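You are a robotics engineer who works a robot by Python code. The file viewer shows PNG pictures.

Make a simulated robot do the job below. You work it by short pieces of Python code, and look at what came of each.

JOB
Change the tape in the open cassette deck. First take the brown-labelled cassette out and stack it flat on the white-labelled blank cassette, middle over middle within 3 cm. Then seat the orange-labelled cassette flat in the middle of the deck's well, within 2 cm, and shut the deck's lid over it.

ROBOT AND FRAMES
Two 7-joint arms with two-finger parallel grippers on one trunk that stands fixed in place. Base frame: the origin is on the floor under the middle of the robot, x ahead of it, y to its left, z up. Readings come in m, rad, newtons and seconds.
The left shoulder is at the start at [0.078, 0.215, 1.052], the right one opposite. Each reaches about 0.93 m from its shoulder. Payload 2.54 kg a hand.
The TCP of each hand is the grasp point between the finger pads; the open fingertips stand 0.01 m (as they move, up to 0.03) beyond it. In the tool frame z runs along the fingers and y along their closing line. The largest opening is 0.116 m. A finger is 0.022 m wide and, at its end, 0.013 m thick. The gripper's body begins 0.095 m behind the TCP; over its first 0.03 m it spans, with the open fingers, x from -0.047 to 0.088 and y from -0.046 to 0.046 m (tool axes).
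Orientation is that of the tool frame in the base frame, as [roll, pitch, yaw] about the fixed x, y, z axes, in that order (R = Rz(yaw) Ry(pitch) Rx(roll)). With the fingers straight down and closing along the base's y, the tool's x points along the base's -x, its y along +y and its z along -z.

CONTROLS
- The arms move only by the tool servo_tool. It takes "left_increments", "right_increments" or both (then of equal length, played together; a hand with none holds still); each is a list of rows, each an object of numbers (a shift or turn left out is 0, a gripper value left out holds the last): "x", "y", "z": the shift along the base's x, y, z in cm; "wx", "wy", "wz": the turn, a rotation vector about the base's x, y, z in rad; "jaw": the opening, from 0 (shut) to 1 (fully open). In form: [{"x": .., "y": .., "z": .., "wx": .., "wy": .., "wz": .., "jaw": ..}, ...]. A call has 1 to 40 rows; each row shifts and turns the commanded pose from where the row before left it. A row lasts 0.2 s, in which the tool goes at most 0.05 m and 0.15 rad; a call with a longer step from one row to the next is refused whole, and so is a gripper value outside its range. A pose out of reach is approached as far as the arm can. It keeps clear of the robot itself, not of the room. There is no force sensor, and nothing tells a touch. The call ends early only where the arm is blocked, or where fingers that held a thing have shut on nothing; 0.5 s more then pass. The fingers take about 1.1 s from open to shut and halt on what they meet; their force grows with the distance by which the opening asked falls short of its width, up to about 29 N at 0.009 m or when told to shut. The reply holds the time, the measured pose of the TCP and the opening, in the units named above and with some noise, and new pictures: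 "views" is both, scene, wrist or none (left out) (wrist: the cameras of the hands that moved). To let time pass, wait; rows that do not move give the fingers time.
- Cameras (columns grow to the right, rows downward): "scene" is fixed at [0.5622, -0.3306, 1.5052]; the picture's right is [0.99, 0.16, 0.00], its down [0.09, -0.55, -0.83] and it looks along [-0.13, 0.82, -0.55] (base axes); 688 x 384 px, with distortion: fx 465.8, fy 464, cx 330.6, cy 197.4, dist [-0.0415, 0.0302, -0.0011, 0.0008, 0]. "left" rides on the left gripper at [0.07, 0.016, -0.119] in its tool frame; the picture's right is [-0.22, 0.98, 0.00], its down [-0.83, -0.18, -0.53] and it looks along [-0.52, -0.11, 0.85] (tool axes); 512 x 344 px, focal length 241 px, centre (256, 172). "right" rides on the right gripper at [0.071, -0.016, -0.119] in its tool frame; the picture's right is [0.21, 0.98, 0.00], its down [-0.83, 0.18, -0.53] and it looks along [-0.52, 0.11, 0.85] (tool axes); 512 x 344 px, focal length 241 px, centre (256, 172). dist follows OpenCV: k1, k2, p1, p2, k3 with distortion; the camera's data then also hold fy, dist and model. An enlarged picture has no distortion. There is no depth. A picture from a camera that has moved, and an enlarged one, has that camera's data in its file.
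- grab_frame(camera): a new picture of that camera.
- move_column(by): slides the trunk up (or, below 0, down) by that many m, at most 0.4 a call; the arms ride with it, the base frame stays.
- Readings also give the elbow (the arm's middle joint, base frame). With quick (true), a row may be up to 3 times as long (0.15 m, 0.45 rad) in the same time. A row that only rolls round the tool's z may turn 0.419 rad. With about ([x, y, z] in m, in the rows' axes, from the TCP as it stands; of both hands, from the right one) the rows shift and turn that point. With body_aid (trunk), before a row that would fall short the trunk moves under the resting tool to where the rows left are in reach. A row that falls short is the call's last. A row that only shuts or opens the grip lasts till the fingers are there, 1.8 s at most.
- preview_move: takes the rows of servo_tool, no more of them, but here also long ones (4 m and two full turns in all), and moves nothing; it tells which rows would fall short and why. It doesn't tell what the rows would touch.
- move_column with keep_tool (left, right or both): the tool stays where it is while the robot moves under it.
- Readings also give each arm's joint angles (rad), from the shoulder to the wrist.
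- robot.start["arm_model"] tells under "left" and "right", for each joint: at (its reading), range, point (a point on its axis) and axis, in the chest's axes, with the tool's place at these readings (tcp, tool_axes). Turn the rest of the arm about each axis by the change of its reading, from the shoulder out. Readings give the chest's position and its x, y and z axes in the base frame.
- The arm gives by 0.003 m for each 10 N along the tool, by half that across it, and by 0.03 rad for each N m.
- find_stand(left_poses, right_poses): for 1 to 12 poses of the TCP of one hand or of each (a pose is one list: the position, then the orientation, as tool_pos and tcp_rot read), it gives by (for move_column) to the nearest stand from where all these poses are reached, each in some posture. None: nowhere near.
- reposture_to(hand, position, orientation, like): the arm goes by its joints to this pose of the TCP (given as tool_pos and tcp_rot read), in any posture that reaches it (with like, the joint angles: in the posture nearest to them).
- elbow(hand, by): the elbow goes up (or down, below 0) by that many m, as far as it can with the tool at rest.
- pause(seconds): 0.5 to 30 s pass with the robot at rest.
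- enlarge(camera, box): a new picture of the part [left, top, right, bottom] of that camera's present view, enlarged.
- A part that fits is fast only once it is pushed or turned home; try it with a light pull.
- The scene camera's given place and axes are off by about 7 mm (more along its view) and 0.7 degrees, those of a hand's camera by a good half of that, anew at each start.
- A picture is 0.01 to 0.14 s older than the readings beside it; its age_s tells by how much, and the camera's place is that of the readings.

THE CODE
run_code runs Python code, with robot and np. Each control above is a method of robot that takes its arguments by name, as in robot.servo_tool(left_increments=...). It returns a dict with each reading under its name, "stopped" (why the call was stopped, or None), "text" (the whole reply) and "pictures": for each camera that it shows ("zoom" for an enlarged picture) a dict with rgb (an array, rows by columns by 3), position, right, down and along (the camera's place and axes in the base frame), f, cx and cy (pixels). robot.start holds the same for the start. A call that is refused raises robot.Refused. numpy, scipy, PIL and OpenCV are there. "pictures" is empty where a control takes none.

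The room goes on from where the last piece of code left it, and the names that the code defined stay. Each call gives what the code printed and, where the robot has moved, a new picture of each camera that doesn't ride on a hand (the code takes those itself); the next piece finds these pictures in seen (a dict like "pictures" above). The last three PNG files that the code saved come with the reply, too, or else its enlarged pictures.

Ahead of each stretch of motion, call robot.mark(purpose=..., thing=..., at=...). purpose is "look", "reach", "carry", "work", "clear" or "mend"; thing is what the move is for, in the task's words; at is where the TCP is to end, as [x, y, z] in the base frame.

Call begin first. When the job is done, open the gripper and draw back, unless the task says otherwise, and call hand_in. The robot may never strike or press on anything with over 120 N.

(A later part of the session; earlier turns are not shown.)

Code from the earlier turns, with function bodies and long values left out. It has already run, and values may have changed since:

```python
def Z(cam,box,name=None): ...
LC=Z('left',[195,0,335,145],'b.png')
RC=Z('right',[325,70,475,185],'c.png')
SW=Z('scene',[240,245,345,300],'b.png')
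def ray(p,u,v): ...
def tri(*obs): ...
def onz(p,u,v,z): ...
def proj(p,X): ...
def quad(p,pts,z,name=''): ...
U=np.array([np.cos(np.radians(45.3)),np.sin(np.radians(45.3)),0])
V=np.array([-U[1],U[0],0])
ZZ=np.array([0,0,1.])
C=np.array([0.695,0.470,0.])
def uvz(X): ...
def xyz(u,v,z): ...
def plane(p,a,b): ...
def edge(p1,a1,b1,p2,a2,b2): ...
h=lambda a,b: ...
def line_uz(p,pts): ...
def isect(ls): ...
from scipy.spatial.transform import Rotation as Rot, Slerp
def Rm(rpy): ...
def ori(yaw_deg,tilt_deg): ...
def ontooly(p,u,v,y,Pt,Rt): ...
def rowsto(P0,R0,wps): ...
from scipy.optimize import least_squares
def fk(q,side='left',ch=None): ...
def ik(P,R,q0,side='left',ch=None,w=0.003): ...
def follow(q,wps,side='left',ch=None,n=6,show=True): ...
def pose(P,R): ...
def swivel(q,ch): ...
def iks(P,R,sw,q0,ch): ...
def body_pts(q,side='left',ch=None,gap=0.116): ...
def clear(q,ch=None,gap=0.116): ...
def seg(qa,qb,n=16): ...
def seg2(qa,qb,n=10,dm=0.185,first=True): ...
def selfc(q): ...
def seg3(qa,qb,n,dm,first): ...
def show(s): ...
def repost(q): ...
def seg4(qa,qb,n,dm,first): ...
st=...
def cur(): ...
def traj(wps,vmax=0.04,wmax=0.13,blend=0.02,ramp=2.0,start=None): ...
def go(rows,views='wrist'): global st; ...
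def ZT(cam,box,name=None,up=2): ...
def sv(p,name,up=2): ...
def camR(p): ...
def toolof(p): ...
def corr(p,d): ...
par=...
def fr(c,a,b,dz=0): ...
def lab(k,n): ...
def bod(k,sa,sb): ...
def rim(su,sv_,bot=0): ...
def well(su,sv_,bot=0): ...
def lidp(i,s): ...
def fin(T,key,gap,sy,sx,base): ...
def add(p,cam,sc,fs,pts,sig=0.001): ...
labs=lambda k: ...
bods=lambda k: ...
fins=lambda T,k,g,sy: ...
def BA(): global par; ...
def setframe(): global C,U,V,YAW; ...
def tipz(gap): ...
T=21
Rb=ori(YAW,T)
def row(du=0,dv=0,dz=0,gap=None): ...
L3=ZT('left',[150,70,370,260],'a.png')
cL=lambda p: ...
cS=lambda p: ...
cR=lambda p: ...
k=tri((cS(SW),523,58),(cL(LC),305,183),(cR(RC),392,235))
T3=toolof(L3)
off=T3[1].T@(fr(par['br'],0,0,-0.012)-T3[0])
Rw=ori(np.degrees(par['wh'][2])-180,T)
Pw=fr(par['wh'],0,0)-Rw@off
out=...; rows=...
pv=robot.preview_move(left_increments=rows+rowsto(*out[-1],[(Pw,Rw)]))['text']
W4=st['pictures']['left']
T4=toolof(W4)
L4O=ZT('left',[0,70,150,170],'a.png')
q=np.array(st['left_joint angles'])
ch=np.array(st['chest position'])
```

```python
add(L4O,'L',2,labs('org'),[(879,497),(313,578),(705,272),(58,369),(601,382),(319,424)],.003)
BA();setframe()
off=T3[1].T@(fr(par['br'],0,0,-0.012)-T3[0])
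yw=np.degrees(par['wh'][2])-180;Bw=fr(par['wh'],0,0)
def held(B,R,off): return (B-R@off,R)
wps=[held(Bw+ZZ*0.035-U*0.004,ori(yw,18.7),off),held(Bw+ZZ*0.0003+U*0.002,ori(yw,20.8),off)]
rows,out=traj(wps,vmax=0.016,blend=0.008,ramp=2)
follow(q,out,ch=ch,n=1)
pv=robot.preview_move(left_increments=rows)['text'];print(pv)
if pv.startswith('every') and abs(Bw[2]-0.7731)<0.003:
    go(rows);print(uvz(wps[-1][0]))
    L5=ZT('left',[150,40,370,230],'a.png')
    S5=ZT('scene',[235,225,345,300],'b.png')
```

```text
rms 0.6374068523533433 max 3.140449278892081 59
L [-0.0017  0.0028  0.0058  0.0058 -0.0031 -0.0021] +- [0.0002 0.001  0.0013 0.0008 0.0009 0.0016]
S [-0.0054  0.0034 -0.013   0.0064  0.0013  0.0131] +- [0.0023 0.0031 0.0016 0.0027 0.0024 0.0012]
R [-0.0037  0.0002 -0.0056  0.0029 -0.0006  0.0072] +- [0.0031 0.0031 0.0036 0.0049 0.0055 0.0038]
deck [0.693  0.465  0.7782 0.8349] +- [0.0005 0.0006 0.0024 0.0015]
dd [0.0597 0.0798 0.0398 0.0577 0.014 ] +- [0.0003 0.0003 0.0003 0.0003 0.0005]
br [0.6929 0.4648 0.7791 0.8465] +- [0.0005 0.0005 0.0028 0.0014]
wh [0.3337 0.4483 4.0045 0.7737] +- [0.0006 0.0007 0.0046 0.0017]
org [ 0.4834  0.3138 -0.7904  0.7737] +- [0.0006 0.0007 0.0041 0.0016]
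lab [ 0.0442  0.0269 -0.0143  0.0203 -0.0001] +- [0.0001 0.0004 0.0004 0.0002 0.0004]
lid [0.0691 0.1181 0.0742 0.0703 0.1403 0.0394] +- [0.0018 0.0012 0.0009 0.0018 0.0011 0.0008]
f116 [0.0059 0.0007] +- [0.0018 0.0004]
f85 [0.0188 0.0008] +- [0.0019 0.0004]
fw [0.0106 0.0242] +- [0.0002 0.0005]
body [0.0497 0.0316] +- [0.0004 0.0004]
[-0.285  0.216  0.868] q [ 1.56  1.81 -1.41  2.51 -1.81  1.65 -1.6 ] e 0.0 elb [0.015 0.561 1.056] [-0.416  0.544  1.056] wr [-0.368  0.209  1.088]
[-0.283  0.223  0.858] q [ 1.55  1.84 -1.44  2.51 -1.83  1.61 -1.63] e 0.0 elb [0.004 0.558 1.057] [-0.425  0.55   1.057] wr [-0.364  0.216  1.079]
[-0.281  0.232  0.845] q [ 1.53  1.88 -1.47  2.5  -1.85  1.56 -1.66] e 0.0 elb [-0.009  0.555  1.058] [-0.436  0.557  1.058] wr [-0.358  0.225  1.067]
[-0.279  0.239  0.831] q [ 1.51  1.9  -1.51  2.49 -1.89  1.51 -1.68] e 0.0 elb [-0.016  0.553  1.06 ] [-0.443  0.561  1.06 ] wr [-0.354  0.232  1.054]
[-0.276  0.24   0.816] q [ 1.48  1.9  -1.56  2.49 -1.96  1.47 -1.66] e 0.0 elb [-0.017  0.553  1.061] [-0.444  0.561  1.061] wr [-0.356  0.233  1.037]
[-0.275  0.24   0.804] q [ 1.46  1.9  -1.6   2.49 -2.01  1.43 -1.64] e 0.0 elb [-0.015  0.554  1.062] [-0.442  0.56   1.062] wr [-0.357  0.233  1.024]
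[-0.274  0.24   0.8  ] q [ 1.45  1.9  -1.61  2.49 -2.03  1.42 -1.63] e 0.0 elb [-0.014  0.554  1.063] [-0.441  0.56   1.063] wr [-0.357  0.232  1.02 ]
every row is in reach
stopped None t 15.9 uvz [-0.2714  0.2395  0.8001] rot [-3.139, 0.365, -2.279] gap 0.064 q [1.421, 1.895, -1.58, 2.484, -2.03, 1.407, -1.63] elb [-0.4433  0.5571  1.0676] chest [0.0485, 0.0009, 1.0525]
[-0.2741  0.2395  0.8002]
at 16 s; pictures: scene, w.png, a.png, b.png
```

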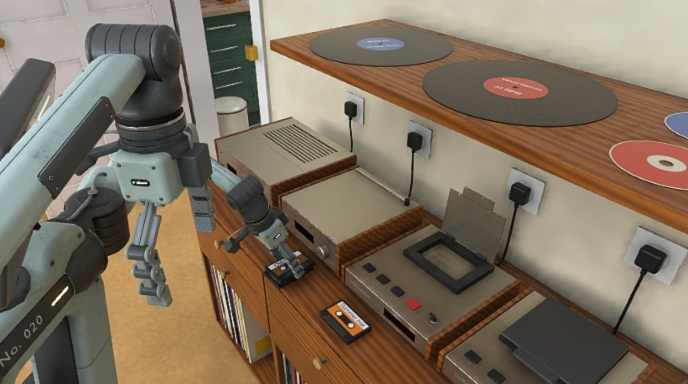

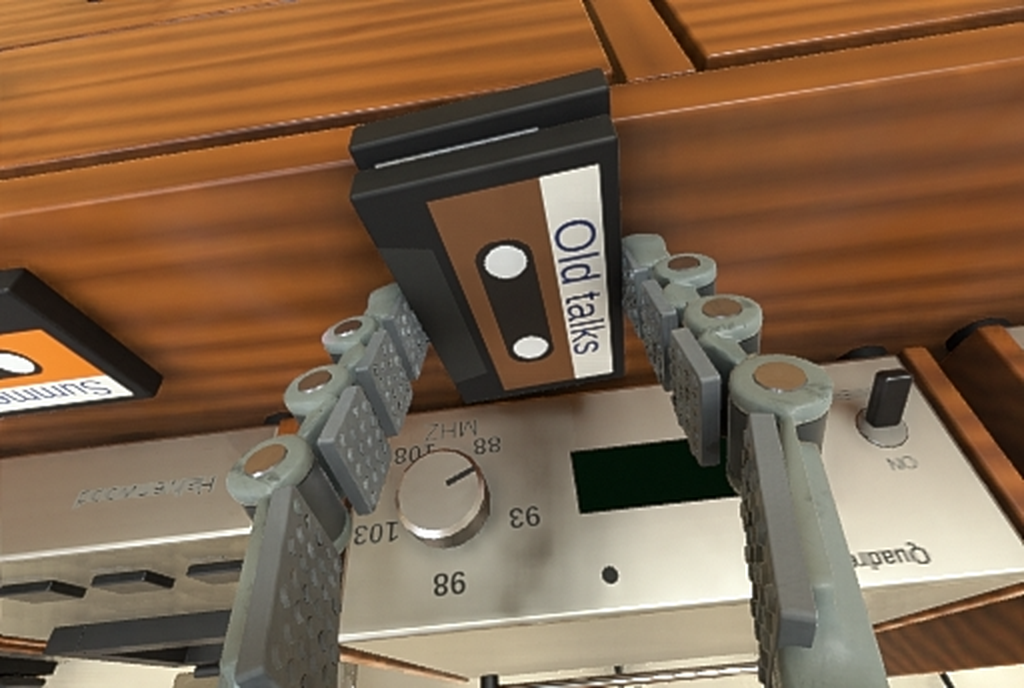

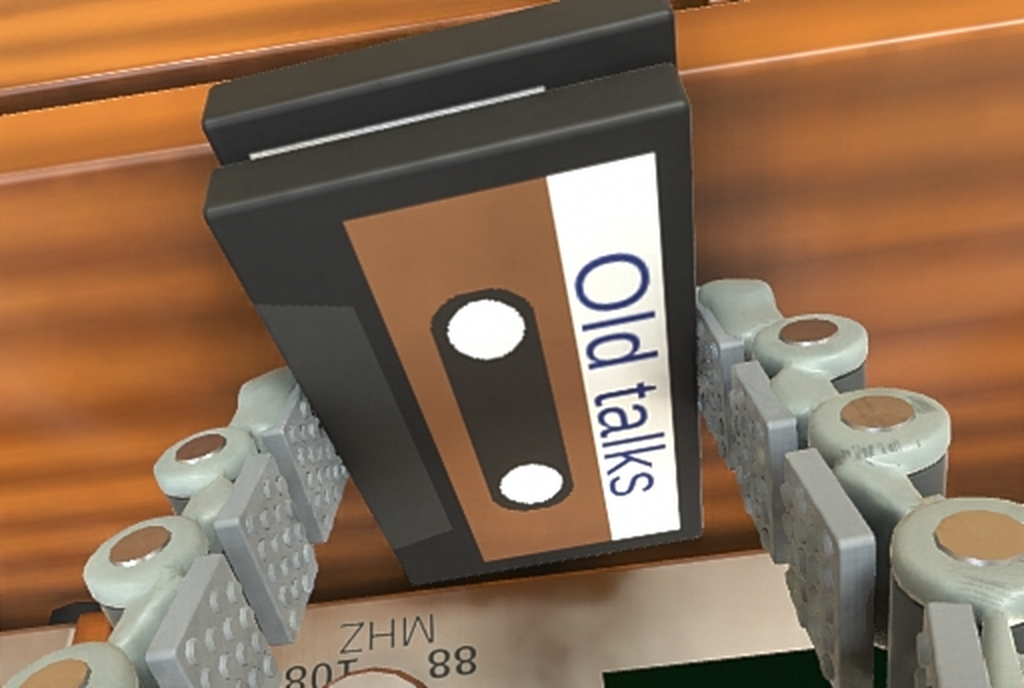

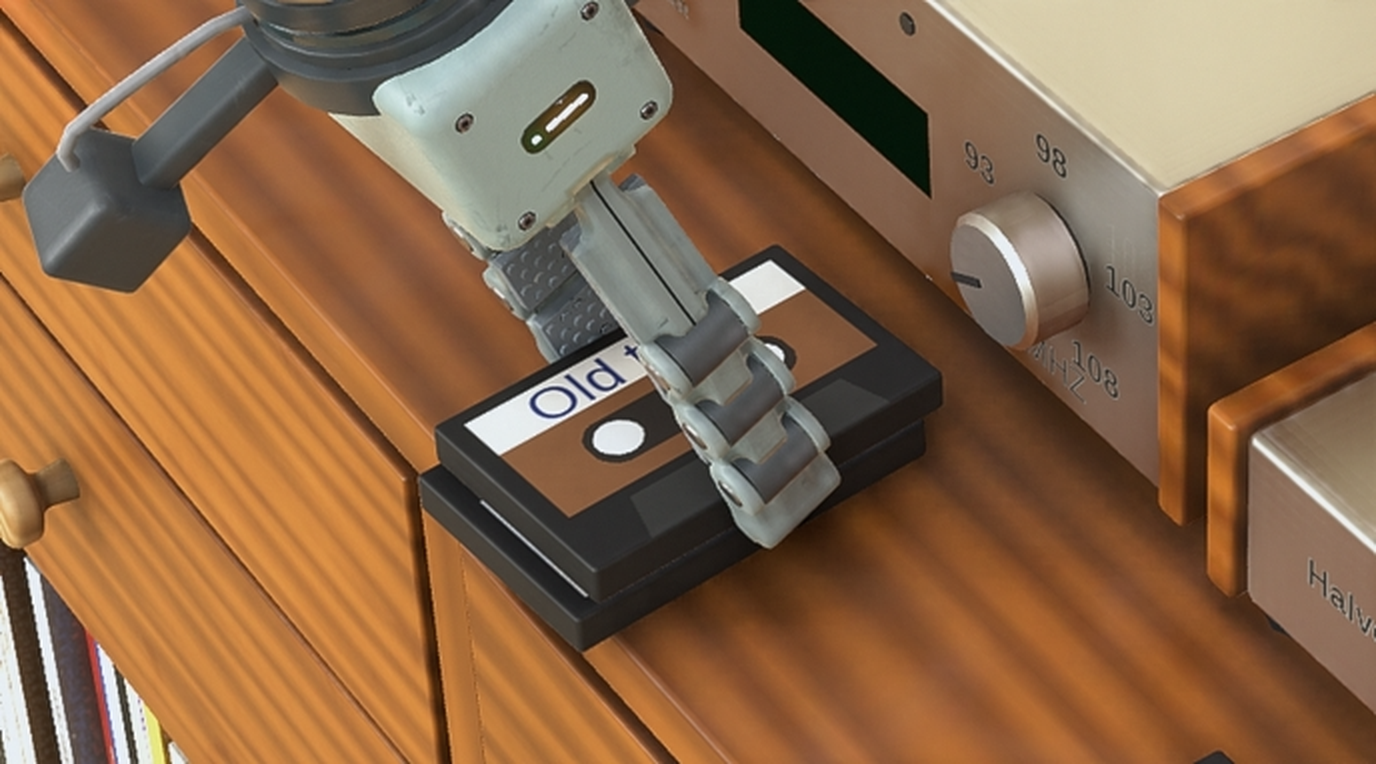

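```python
for i in range(3):
    g=robot.grab_frame(camera='left');print(uvz(toolof(g['pictures']['left'])[0]))
print(uvz(st['left_tool_pos']),uvz(fk(np.array(st['left_joint angles']),ch=np.array(st['chest position']))[0]))
T5=toolof(L5);print('brown bottom',uvz(T5[0]+T5[1]@off),'white top',uvz(Bw))
print('white label corner',tri((cL(L5),125,77.7),(cS(SW),261.5,265.5)))
print('brown label corners',tri((cL(L5),172,110.5),(cS(S5),285,258.7)),tri((cL(L5),327.5,76.5),(cS(S5),232.5,212.3)))
def cur():
    if 'left' in st['pictures']:
        P,R=toolof(st['pictures']['left']);return 0.65*P+0.35*np.array(st['left_tool_pos']),R
    return np.array(st['left_tool_pos']),Rm(st['left_tcp_rot'])
TO=12;Ro=ori(np.degrees(par['org'][2])+90,TO)
tz=tipz(0.1005);print(tz)
Po=fr(par['org'],0,0.001,-0.0052)-Ro[:,2]*tz
P0,R0_=cur()
rows,out=traj([(P0+ZZ*0.04-U*0.002,ori(49,18)),(Po+ZZ*0.042+V*0.0,Ro),(Po,Ro)],vmax=0.03,blend=0.009,ramp=2.5)
print([uvz(o[0]).round(3) for o in out])
print(robot.preview_move(left_increments=rows)['text'])
```

```text
[-0.2703  0.238   0.8009]
[-0.2703  0.238   0.8009]
[-0.2703  0.238   0.8009]
[-0.2714  0.2395  0.8001] [-0.2706  0.2392  0.8009]
brown bottom [-0.2617  0.2387  0.7748] white top [-0.2676  0.2403  0.7737]
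white label corner (array([0.326 , 0.3959, 0.7753]), [0.0003, 0.0003])
brown label corners (array([0.3201, 0.4077, 0.7877]), [0.0, 0.0]) (array([0.2891, 0.4339, 0.7882]), [0.0001, 0.0001])
0.013640155985855523
[array([-0.271,  0.238,  0.807]), array([-0.272,  0.238,  0.824]), array([-0.272,  0.225,  0.839]), array([-0.269,  0.196,  0.837]), array([-0.267,  0.167,  0.835]), array([-0.265,  0.138,  0.832]), array([-0.263,  0.109,  0.83 ]), array([-0.26 ,  0.08 ,  0.827]), array([-0.258,  0.051,  0.824]), array([-0.257,  0.039,  0.805]), array([-0.257,  0.039,  0.788]), array([-0.257,  0.039,  0.782])]
every row is in reach
at 16 s; pictures: scene
```

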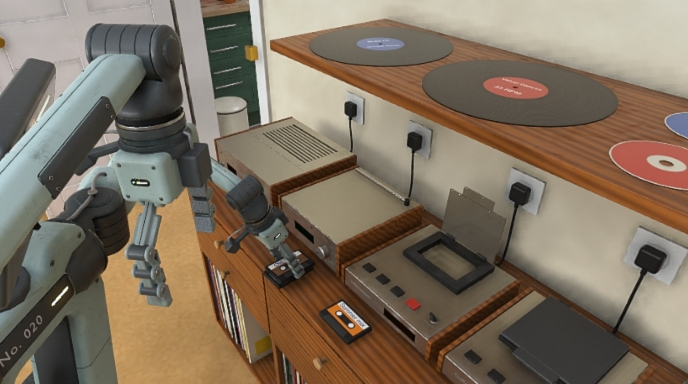

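```python
robot.mark(purpose='clear',thing='brown-labelled cassette',at=[float(x) for x in P0])
go([{'jaw':0.086/0.116}])
if st['left_finger_gap']>0.075:
    P0,R0_=cur()
    rows,out=traj([(P0+ZZ*0.04-U*0.002,ori(49,18)),(Po+ZZ*0.042,Ro),(Po+ZZ*0.001,Ro)],vmax=0.03,blend=0.009,ramp=2.5)
    rows[0]['jaw']=0.87;rows[1]['jaw']=1.0
    robot.mark(purpose='reach',thing='orange-labelled cassette',at=[float(x) for x in Po])
    go(rows)
    L6=ZT('left',[130,60,400,270],'a.png')
    S6=ZT('scene',[250,245,400,350],'b.png')
```

```text
stopped None t 16.9 uvz [-0.2715  0.2394  0.8003] rot [-3.139, 0.365, -2.279] gap 0.0859 q [1.421, 1.895, -1.58, 2.484, -2.03, 1.407, -1.63] elb [-0.4433  0.5571  1.0676] chest [0.0484, 0.0008, 1.0525]
stopped None t 19.6 uvz [-0.2575  0.0425  0.782 ] rot [-3.142, 0.21, -2.363] gap 0.116 q [1.419, 1.204, -1.525, 2.107, -1.874, 1.541, -1.449] elb [-0.2888  0.3795  1.034 ] chest [0.0476, -0.0011, 1.054]
at 20 s; pictures: scene, w.png, a.png, b.png
```

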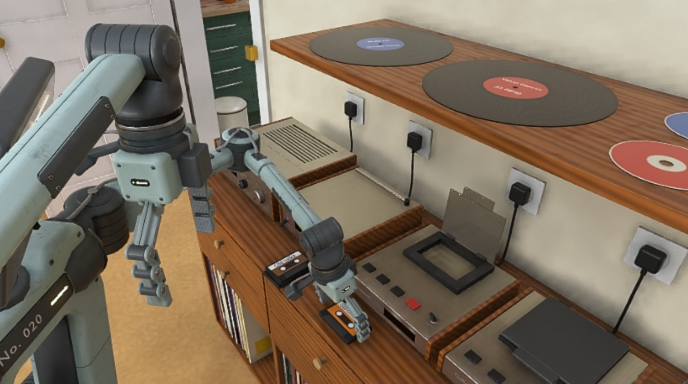

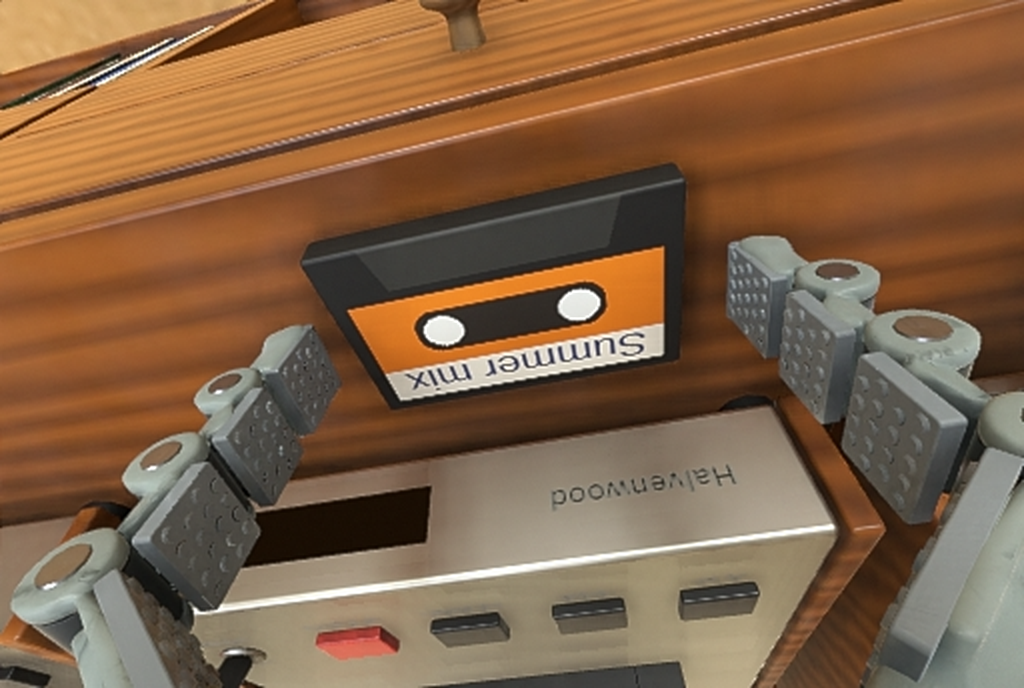

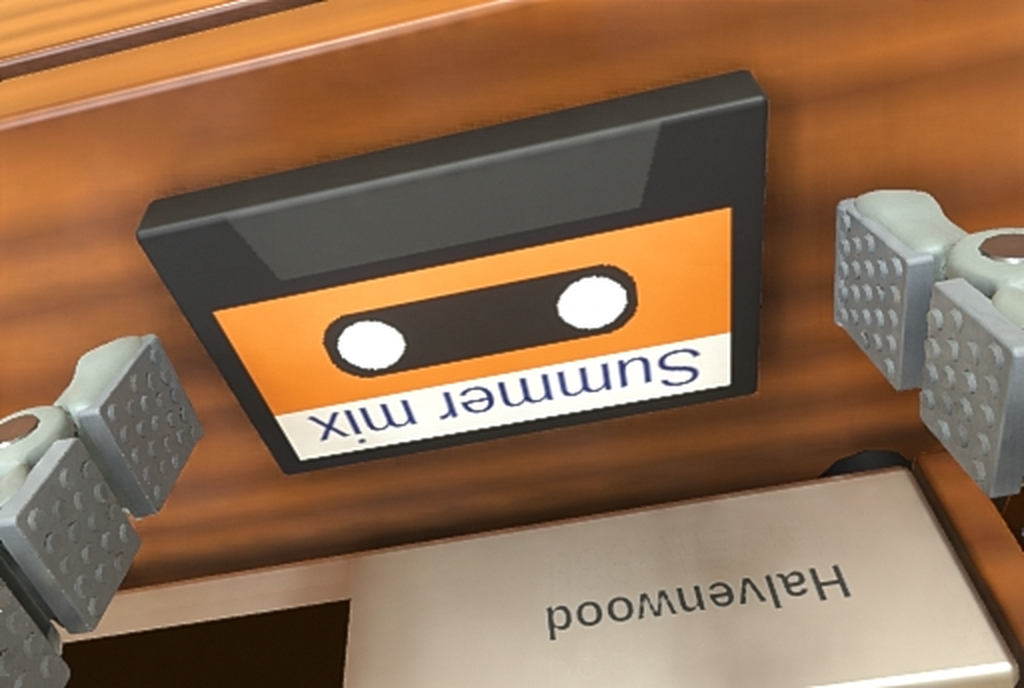

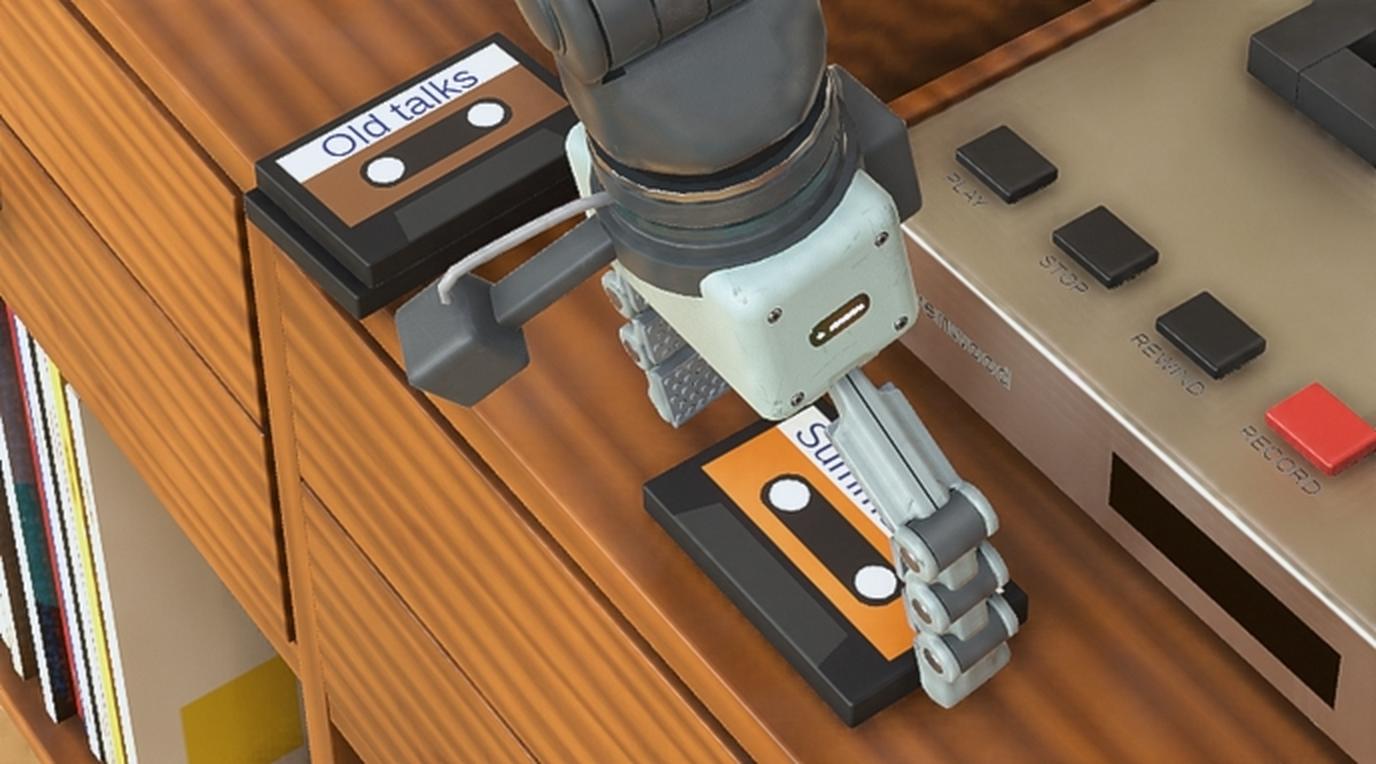

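```python
def labpts():
    la,t,b,ha,hb=par['lab'];return np.array([(-la,t,0),(la,t,0),(-la,b,0),(la,b,0),(-ha,hb,0),(ha,hb,0)])
def fitcas(obs,c0,flat=True):
    LP=labpts()
    def mk(x): return Rot.from_euler('xyz',[0 if flat else x[4],0 if flat else x[5],x[2]]).as_matrix()
    def f(x):
        X=LP@mk(x).T+[x[0],x[1],x[3]];r=[]
        for p,sc,pts in obs:
            for Xi,a in zip(X,pts):
                if a is not None: r.append((proj(p,Xi)-(np.array(a)+.5)/sc)/p['f']*np.linalg.norm(Xi-p['position']))
        return np.concatenate(r)*1000
    s=least_squares(f,np.r_[c0] if flat else np.r_[c0,0,0]);x=s.x
    print('cas uvz',uvz([x[0],x[1],x[3]]),'yaw',np.degrees(x[2]).round(2),'tilt',np.degrees(x[4:]).round(1),'rms mm',np.sqrt((s.fun**2).mean()).round(2))
    return np.array([x[0],x[1],x[3]]),mk(x)
oc,oR=fitcas([(cL(L6),2,[(730,384),(300,460),(732,208),(214,312),(592,303),(371,345)])],par['org'])
print(uvz(fr(par['org'],0,0)))
T6=toolof(L6);print('tool',uvz(T6[0]))
print('tips closed',[uvz(T6[0]+T6[1]@np.array([sx*.0105,sy*.05,tz])) for sx in (1,-1) for sy in (1,-1)])
```

```text
cas uvz [-0.2528  0.0382  0.7733] yaw -45.44 tilt [] rms mm 0.09
[-0.2554  0.0394  0.7737]
tool [-0.2555  0.0407  0.7814]
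tips closed [array([-0.2629,  0.0907,  0.7659]), array([-0.2629, -0.0093,  0.7659]), array([-0.2423,  0.0907,  0.7703]), array([-0.2423, -0.0093,  0.7703])]
at 20 s; pictures: none, as the robot has not moved
```

```python
go([row(0.001,-0.0025,0,0.108),{'jaw':0.093/0.116}])
L7=ZT('left',[130,60,400,270],'a.png')
S7=ZT('scene',[305,285,395,350],'b.png')
```

```text
stopped None t 20.5 uvz [-0.2562  0.0389  0.7809] rot [-3.14, 0.21, -2.363] gap 0.1 q [1.419, 1.196, -1.524, 2.101, -1.874, 1.541, -1.447] elb [-0.2875  0.3765  1.0327] chest [0.0476, -0.0011, 1.054]
at 21 s; pictures: scene, w.png, a.png, b.png
```

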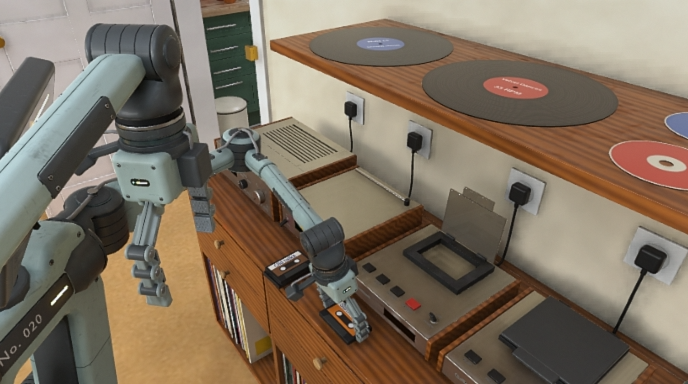

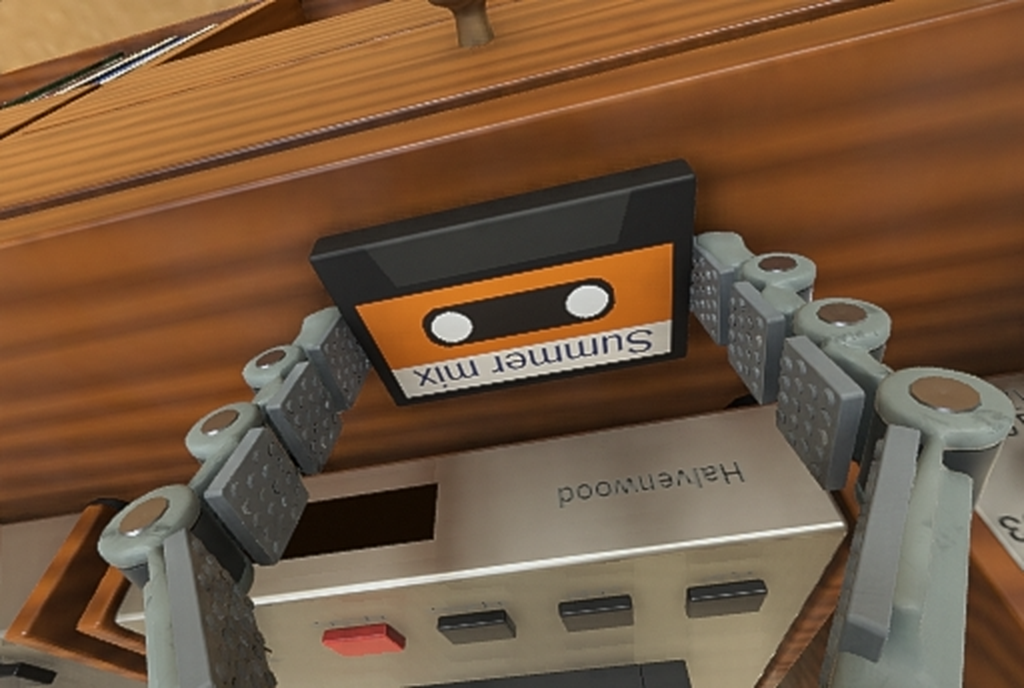

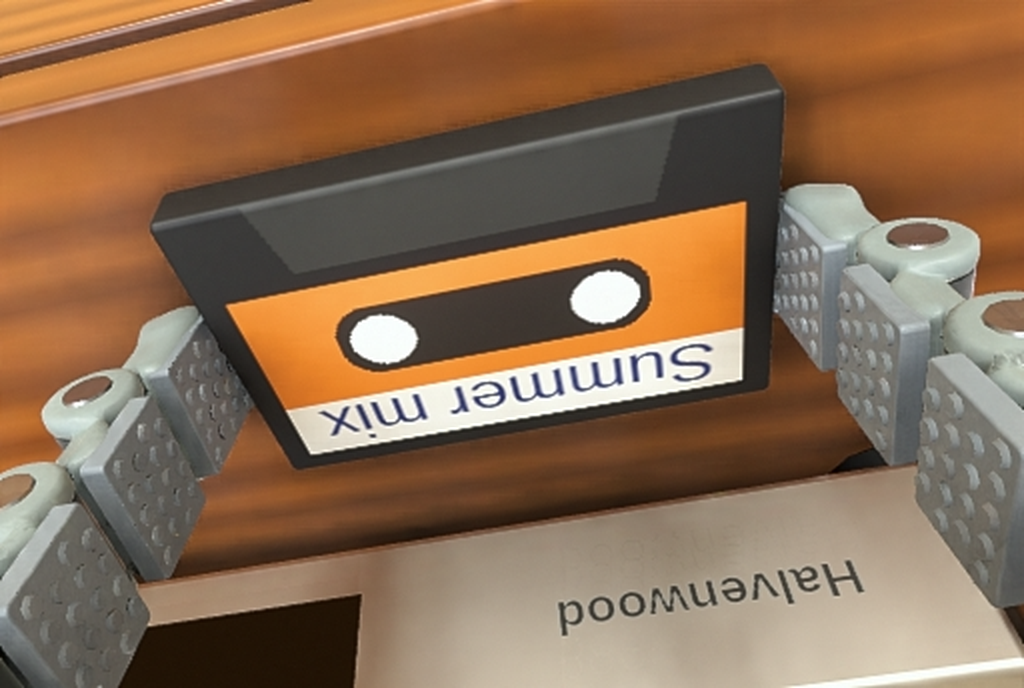

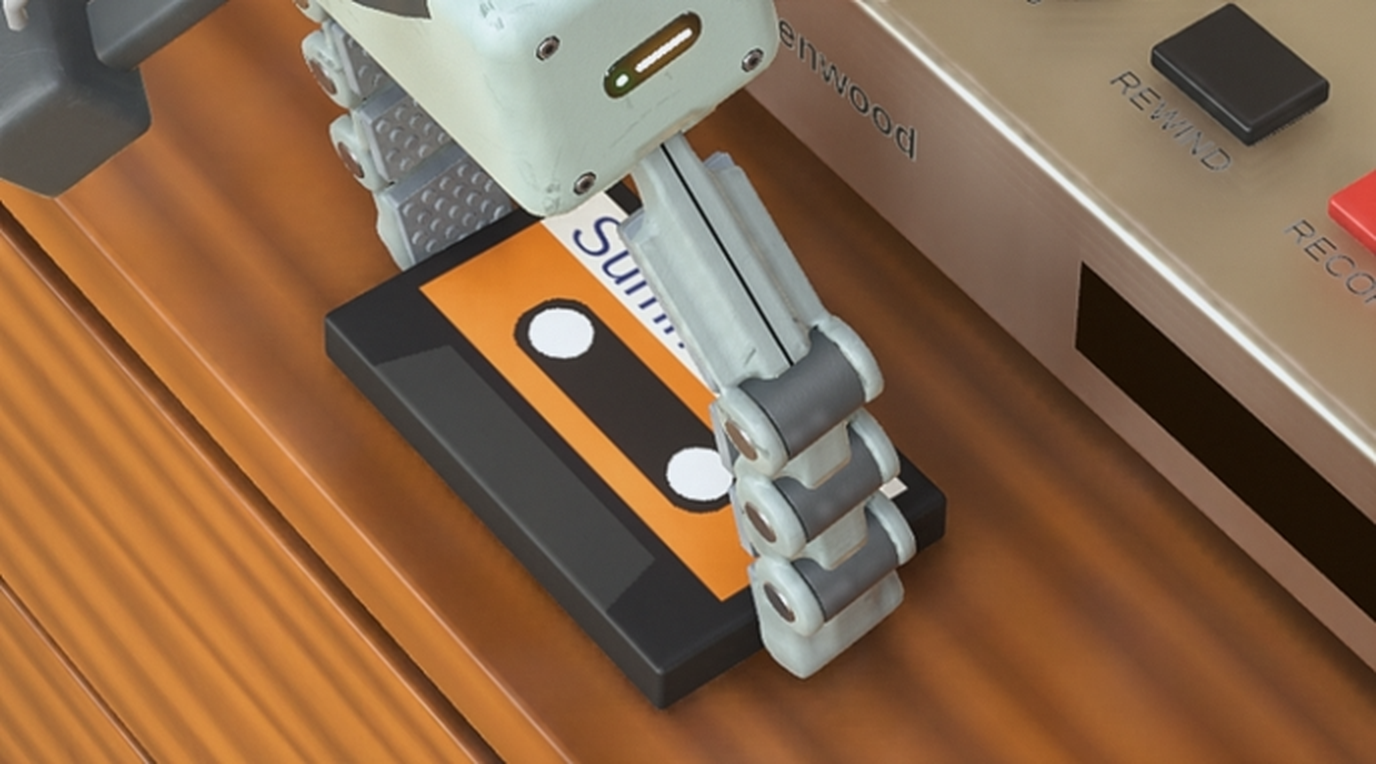

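```python
oc,oR=fitcas([(cL(L7),2,[(743,379),(310,455),(748,202),(226,305),(606,297),(383,339)])],par['org'])
T7=toolof(L7);offo=T7[1].T@(oc-T7[0]);print(offo)
zr=par['deck'][3];Rd=ori(YAW,TO)
Pd=xyz(0,0,zr+0.0088)-Rd@offo
P0,R0_=cur()
rows,out=traj([(P0+ZZ*0.10,Ro),(Pd+ZZ*0.025-U*0.012,Rd),(Pd+ZZ*0.012,Rd)],vmax=0.03,blend=0.012,ramp=3)
print([uvz(o[0]).round(3) for o in out])
pv=robot.preview_move(left_increments=rows+rowsto(*out[-1],[(Pd,Rd)]))['text'];print(pv)
if pv.startswith('every'):
    robot.mark(purpose='carry',thing='orange-labelled cassette',at=[float(x) for x in Pd])
    go(rows)
    L8=ZT('left',[100,50,430,270],'a.png')
    S8=ZT('scene',[395,215,505,298],'b.png')
```

```text
cas uvz [-0.2549  0.0376  0.7737] yaw -45.49 tilt [] rms mm 0.1
[-0.0002 -0.      0.0085]
[array([-0.257,  0.038,  0.786]), array([-0.257,  0.038,  0.8  ]), array([-0.257,  0.038,  0.824]), array([-0.257,  0.038,  0.851]), array([-0.253,  0.037,  0.876]), array([-0.231,  0.034,  0.881]), array([-0.204,  0.03 ,  0.881]), array([-0.176,  0.025,  0.88 ]), array([-0.148,  0.021,  0.88 ]), array([-0.121,  0.017,  0.879]), array([-0.093,  0.012,  0.878]), array([-0.065,  0.008,  0.878]), array([-0.038,  0.004,  0.877]), array([-0.016,  0.001,  0.874]), array([-0.005,  0.   ,  0.867]), array([-0.002,  0.   ,  0.864])]
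every row is in reach
stopped None t 24.0 uvz [-0.0026 -0.0011  0.8663] rot [-3.14, 0.21, -2.363] gap 0.1 q [1.573, 0.86, -1.438, 1.038, -1.808, 1.564, -2.199] elb [-0.2635  0.2621  1.0561] chest [0.0477, -0.0011, 1.0543]
at 24 s; pictures: scene, w.png, a.png, b.png
```

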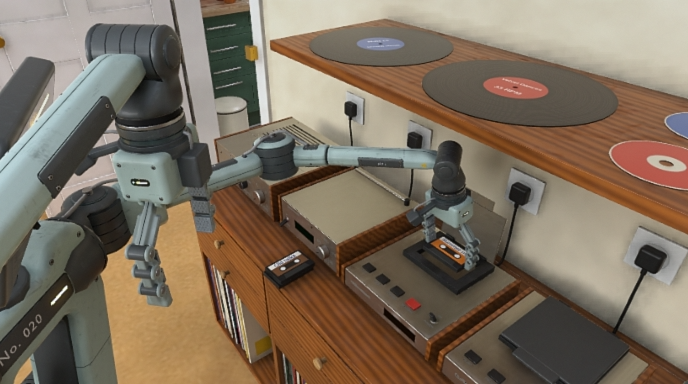

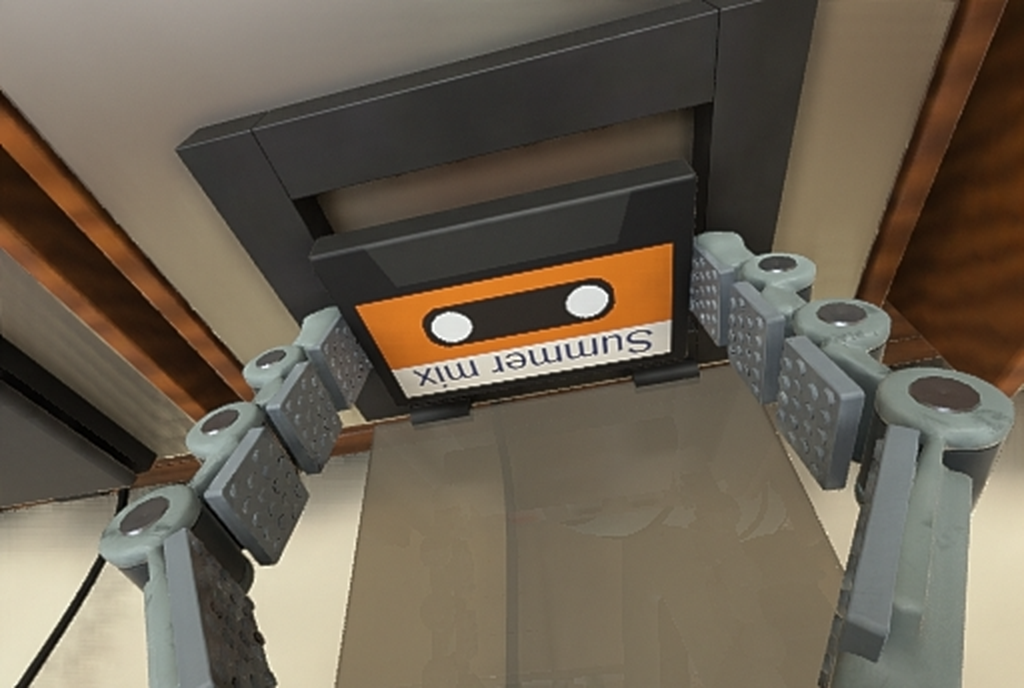

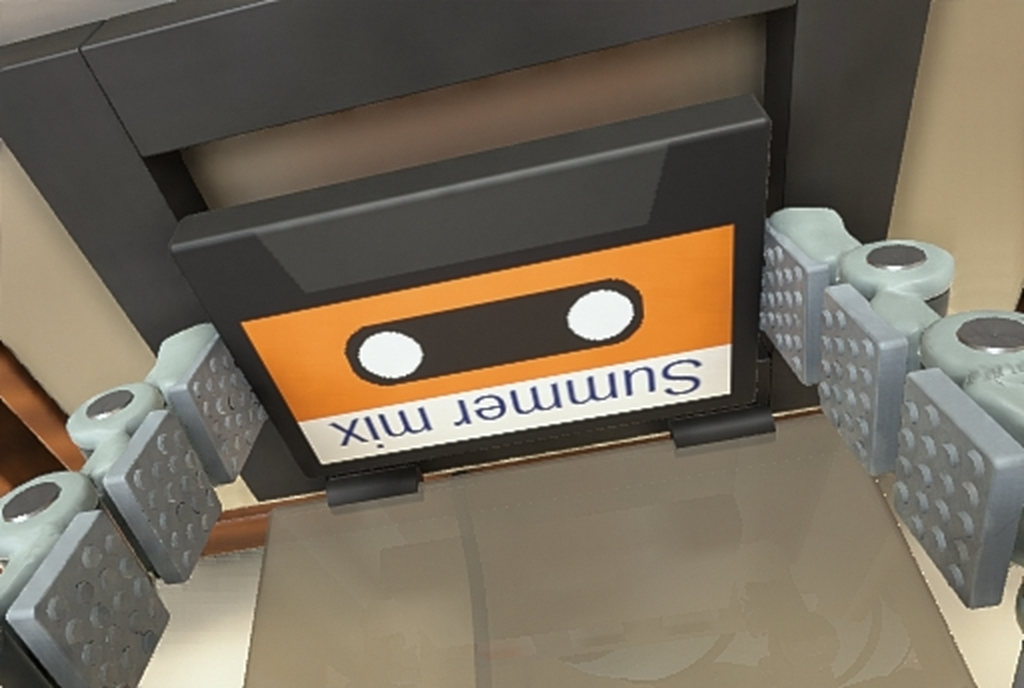

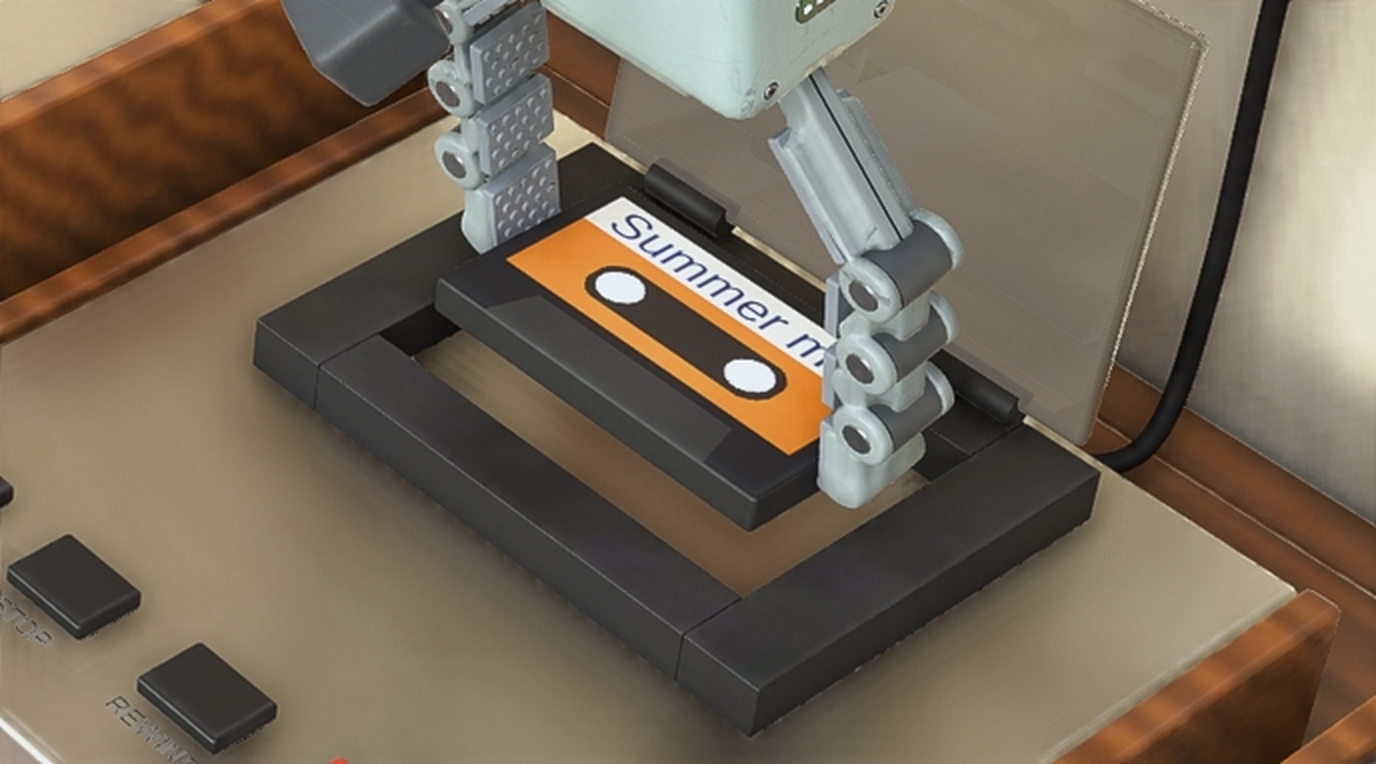

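```python
oc,oR=fitcas([(cL(L8),2,[(730,394),(321,465),(734,225),(242,322),(601,315),(390,354)]),(cS(S8),2,[(624,196),None,(507,260),(791,454),(620,287),(749,377)])],np.r_[C[:2],-0.79,0.856],flat=False)
print('well corners',uvz(onz(cL(L8),143.5/2,158/2,zr)),uvz(onz(cL(L8),797/2,5/2,zr)))
T8=toolof(L8)
print('tips',[uvz(T8[0]+T8[1]@np.array([sx*.0105,sy*.05,tz])) for sx in (1,-1) for sy in (1,-1)])
e=uvz(oc);d=np.array([-e[0],-e[1],zr+0.0082-e[2]]);print(d)
if np.abs(d[:2]).max()<0.005 and -0.017<d[2]<-0.009:
    go([row(d[0]*.6,d[1]*.6,d[2]*.3),row(d[0]*.4,d[1]*.4,d[2]*.4),row(0,0,d[2]*.2),row(0,0,d[2]*.1)])
    L9=ZT('left',[100,50,430,270],'a.png')
    S9=ZT('scene',[395,215,505,298],'b.png')
```

```text
cas uvz [ 0.0006 -0.0015  0.8562] yaw -45.66 tilt [ 1.1 -0.2] rms mm 0.48
well corners [-0.0384 -0.058   0.8349] [-0.0385  0.0586  0.8349]
tips [array([-0.0089,  0.0485,  0.85  ]), array([-0.009 , -0.0515,  0.8499]), array([0.0116, 0.0485, 0.8544]), array([ 0.0116, -0.0515,  0.8543])]
[-0.0006  0.0015 -0.0131]
stopped None t 25.0 uvz [-0.0043  0.0009  0.8521] rot [-3.14, 0.212, -2.363] gap 0.1 q [1.552, 0.869, -1.442, 1.051, -1.81, 1.543, -2.19] elb [-0.2654  0.265   1.0509] chest [0.0475, -0.0011, 1.0544]
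at 25 s; pictures: scene, w.png, a.png, b.png
```

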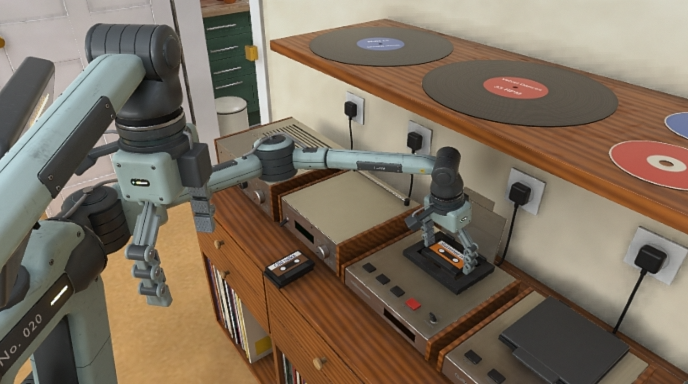

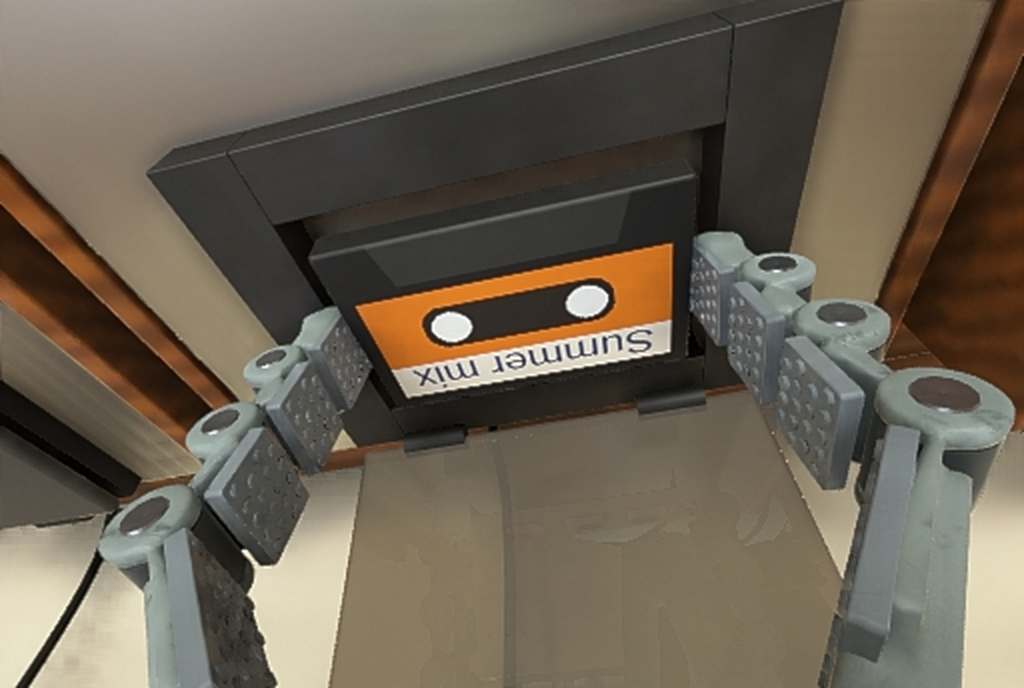

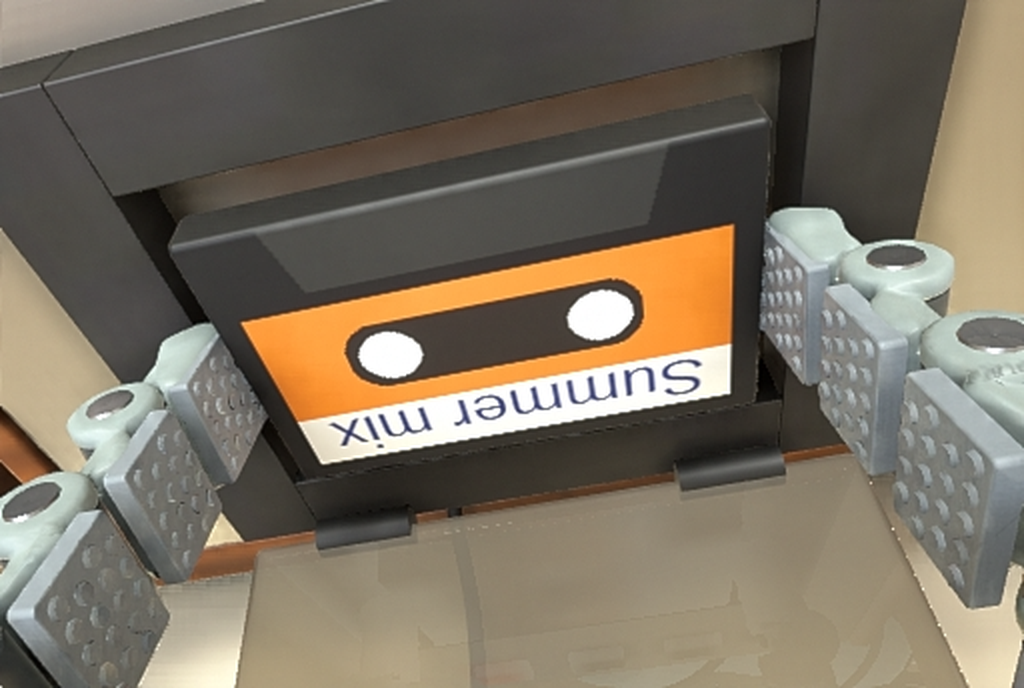

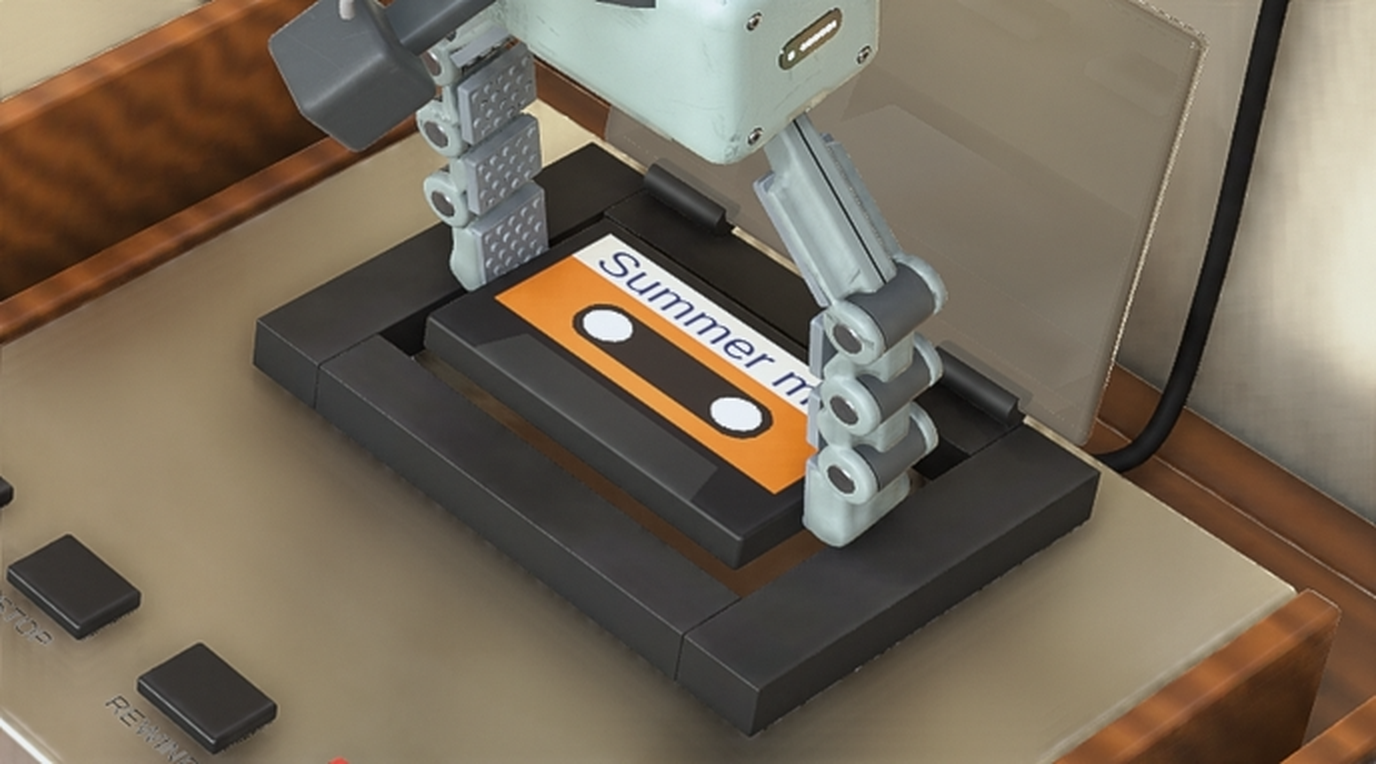

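```python
robot.mark(purpose='clear',thing='orange-labelled cassette',at=[float(x) for x in cur()[0]])
go([{'jaw':0.110/0.116}])
L10=ZT('left',[100,50,430,270],'a.png')
S10=ZT('scene',[395,215,505,298],'b.png')
```

```text
stopped None t 25.8 uvz [-0.0024  0.0002  0.8526] rot [3.14, 0.207, -2.363] gap 0.1098 q [1.55, 0.867, -1.442, 1.045, -1.808, 1.543, -2.194] elb [-0.2629  0.2638  1.0516] chest [0.0476, -0.0012, 1.0543]
at 26 s; pictures: scene, w.png, a.png, b.png
```

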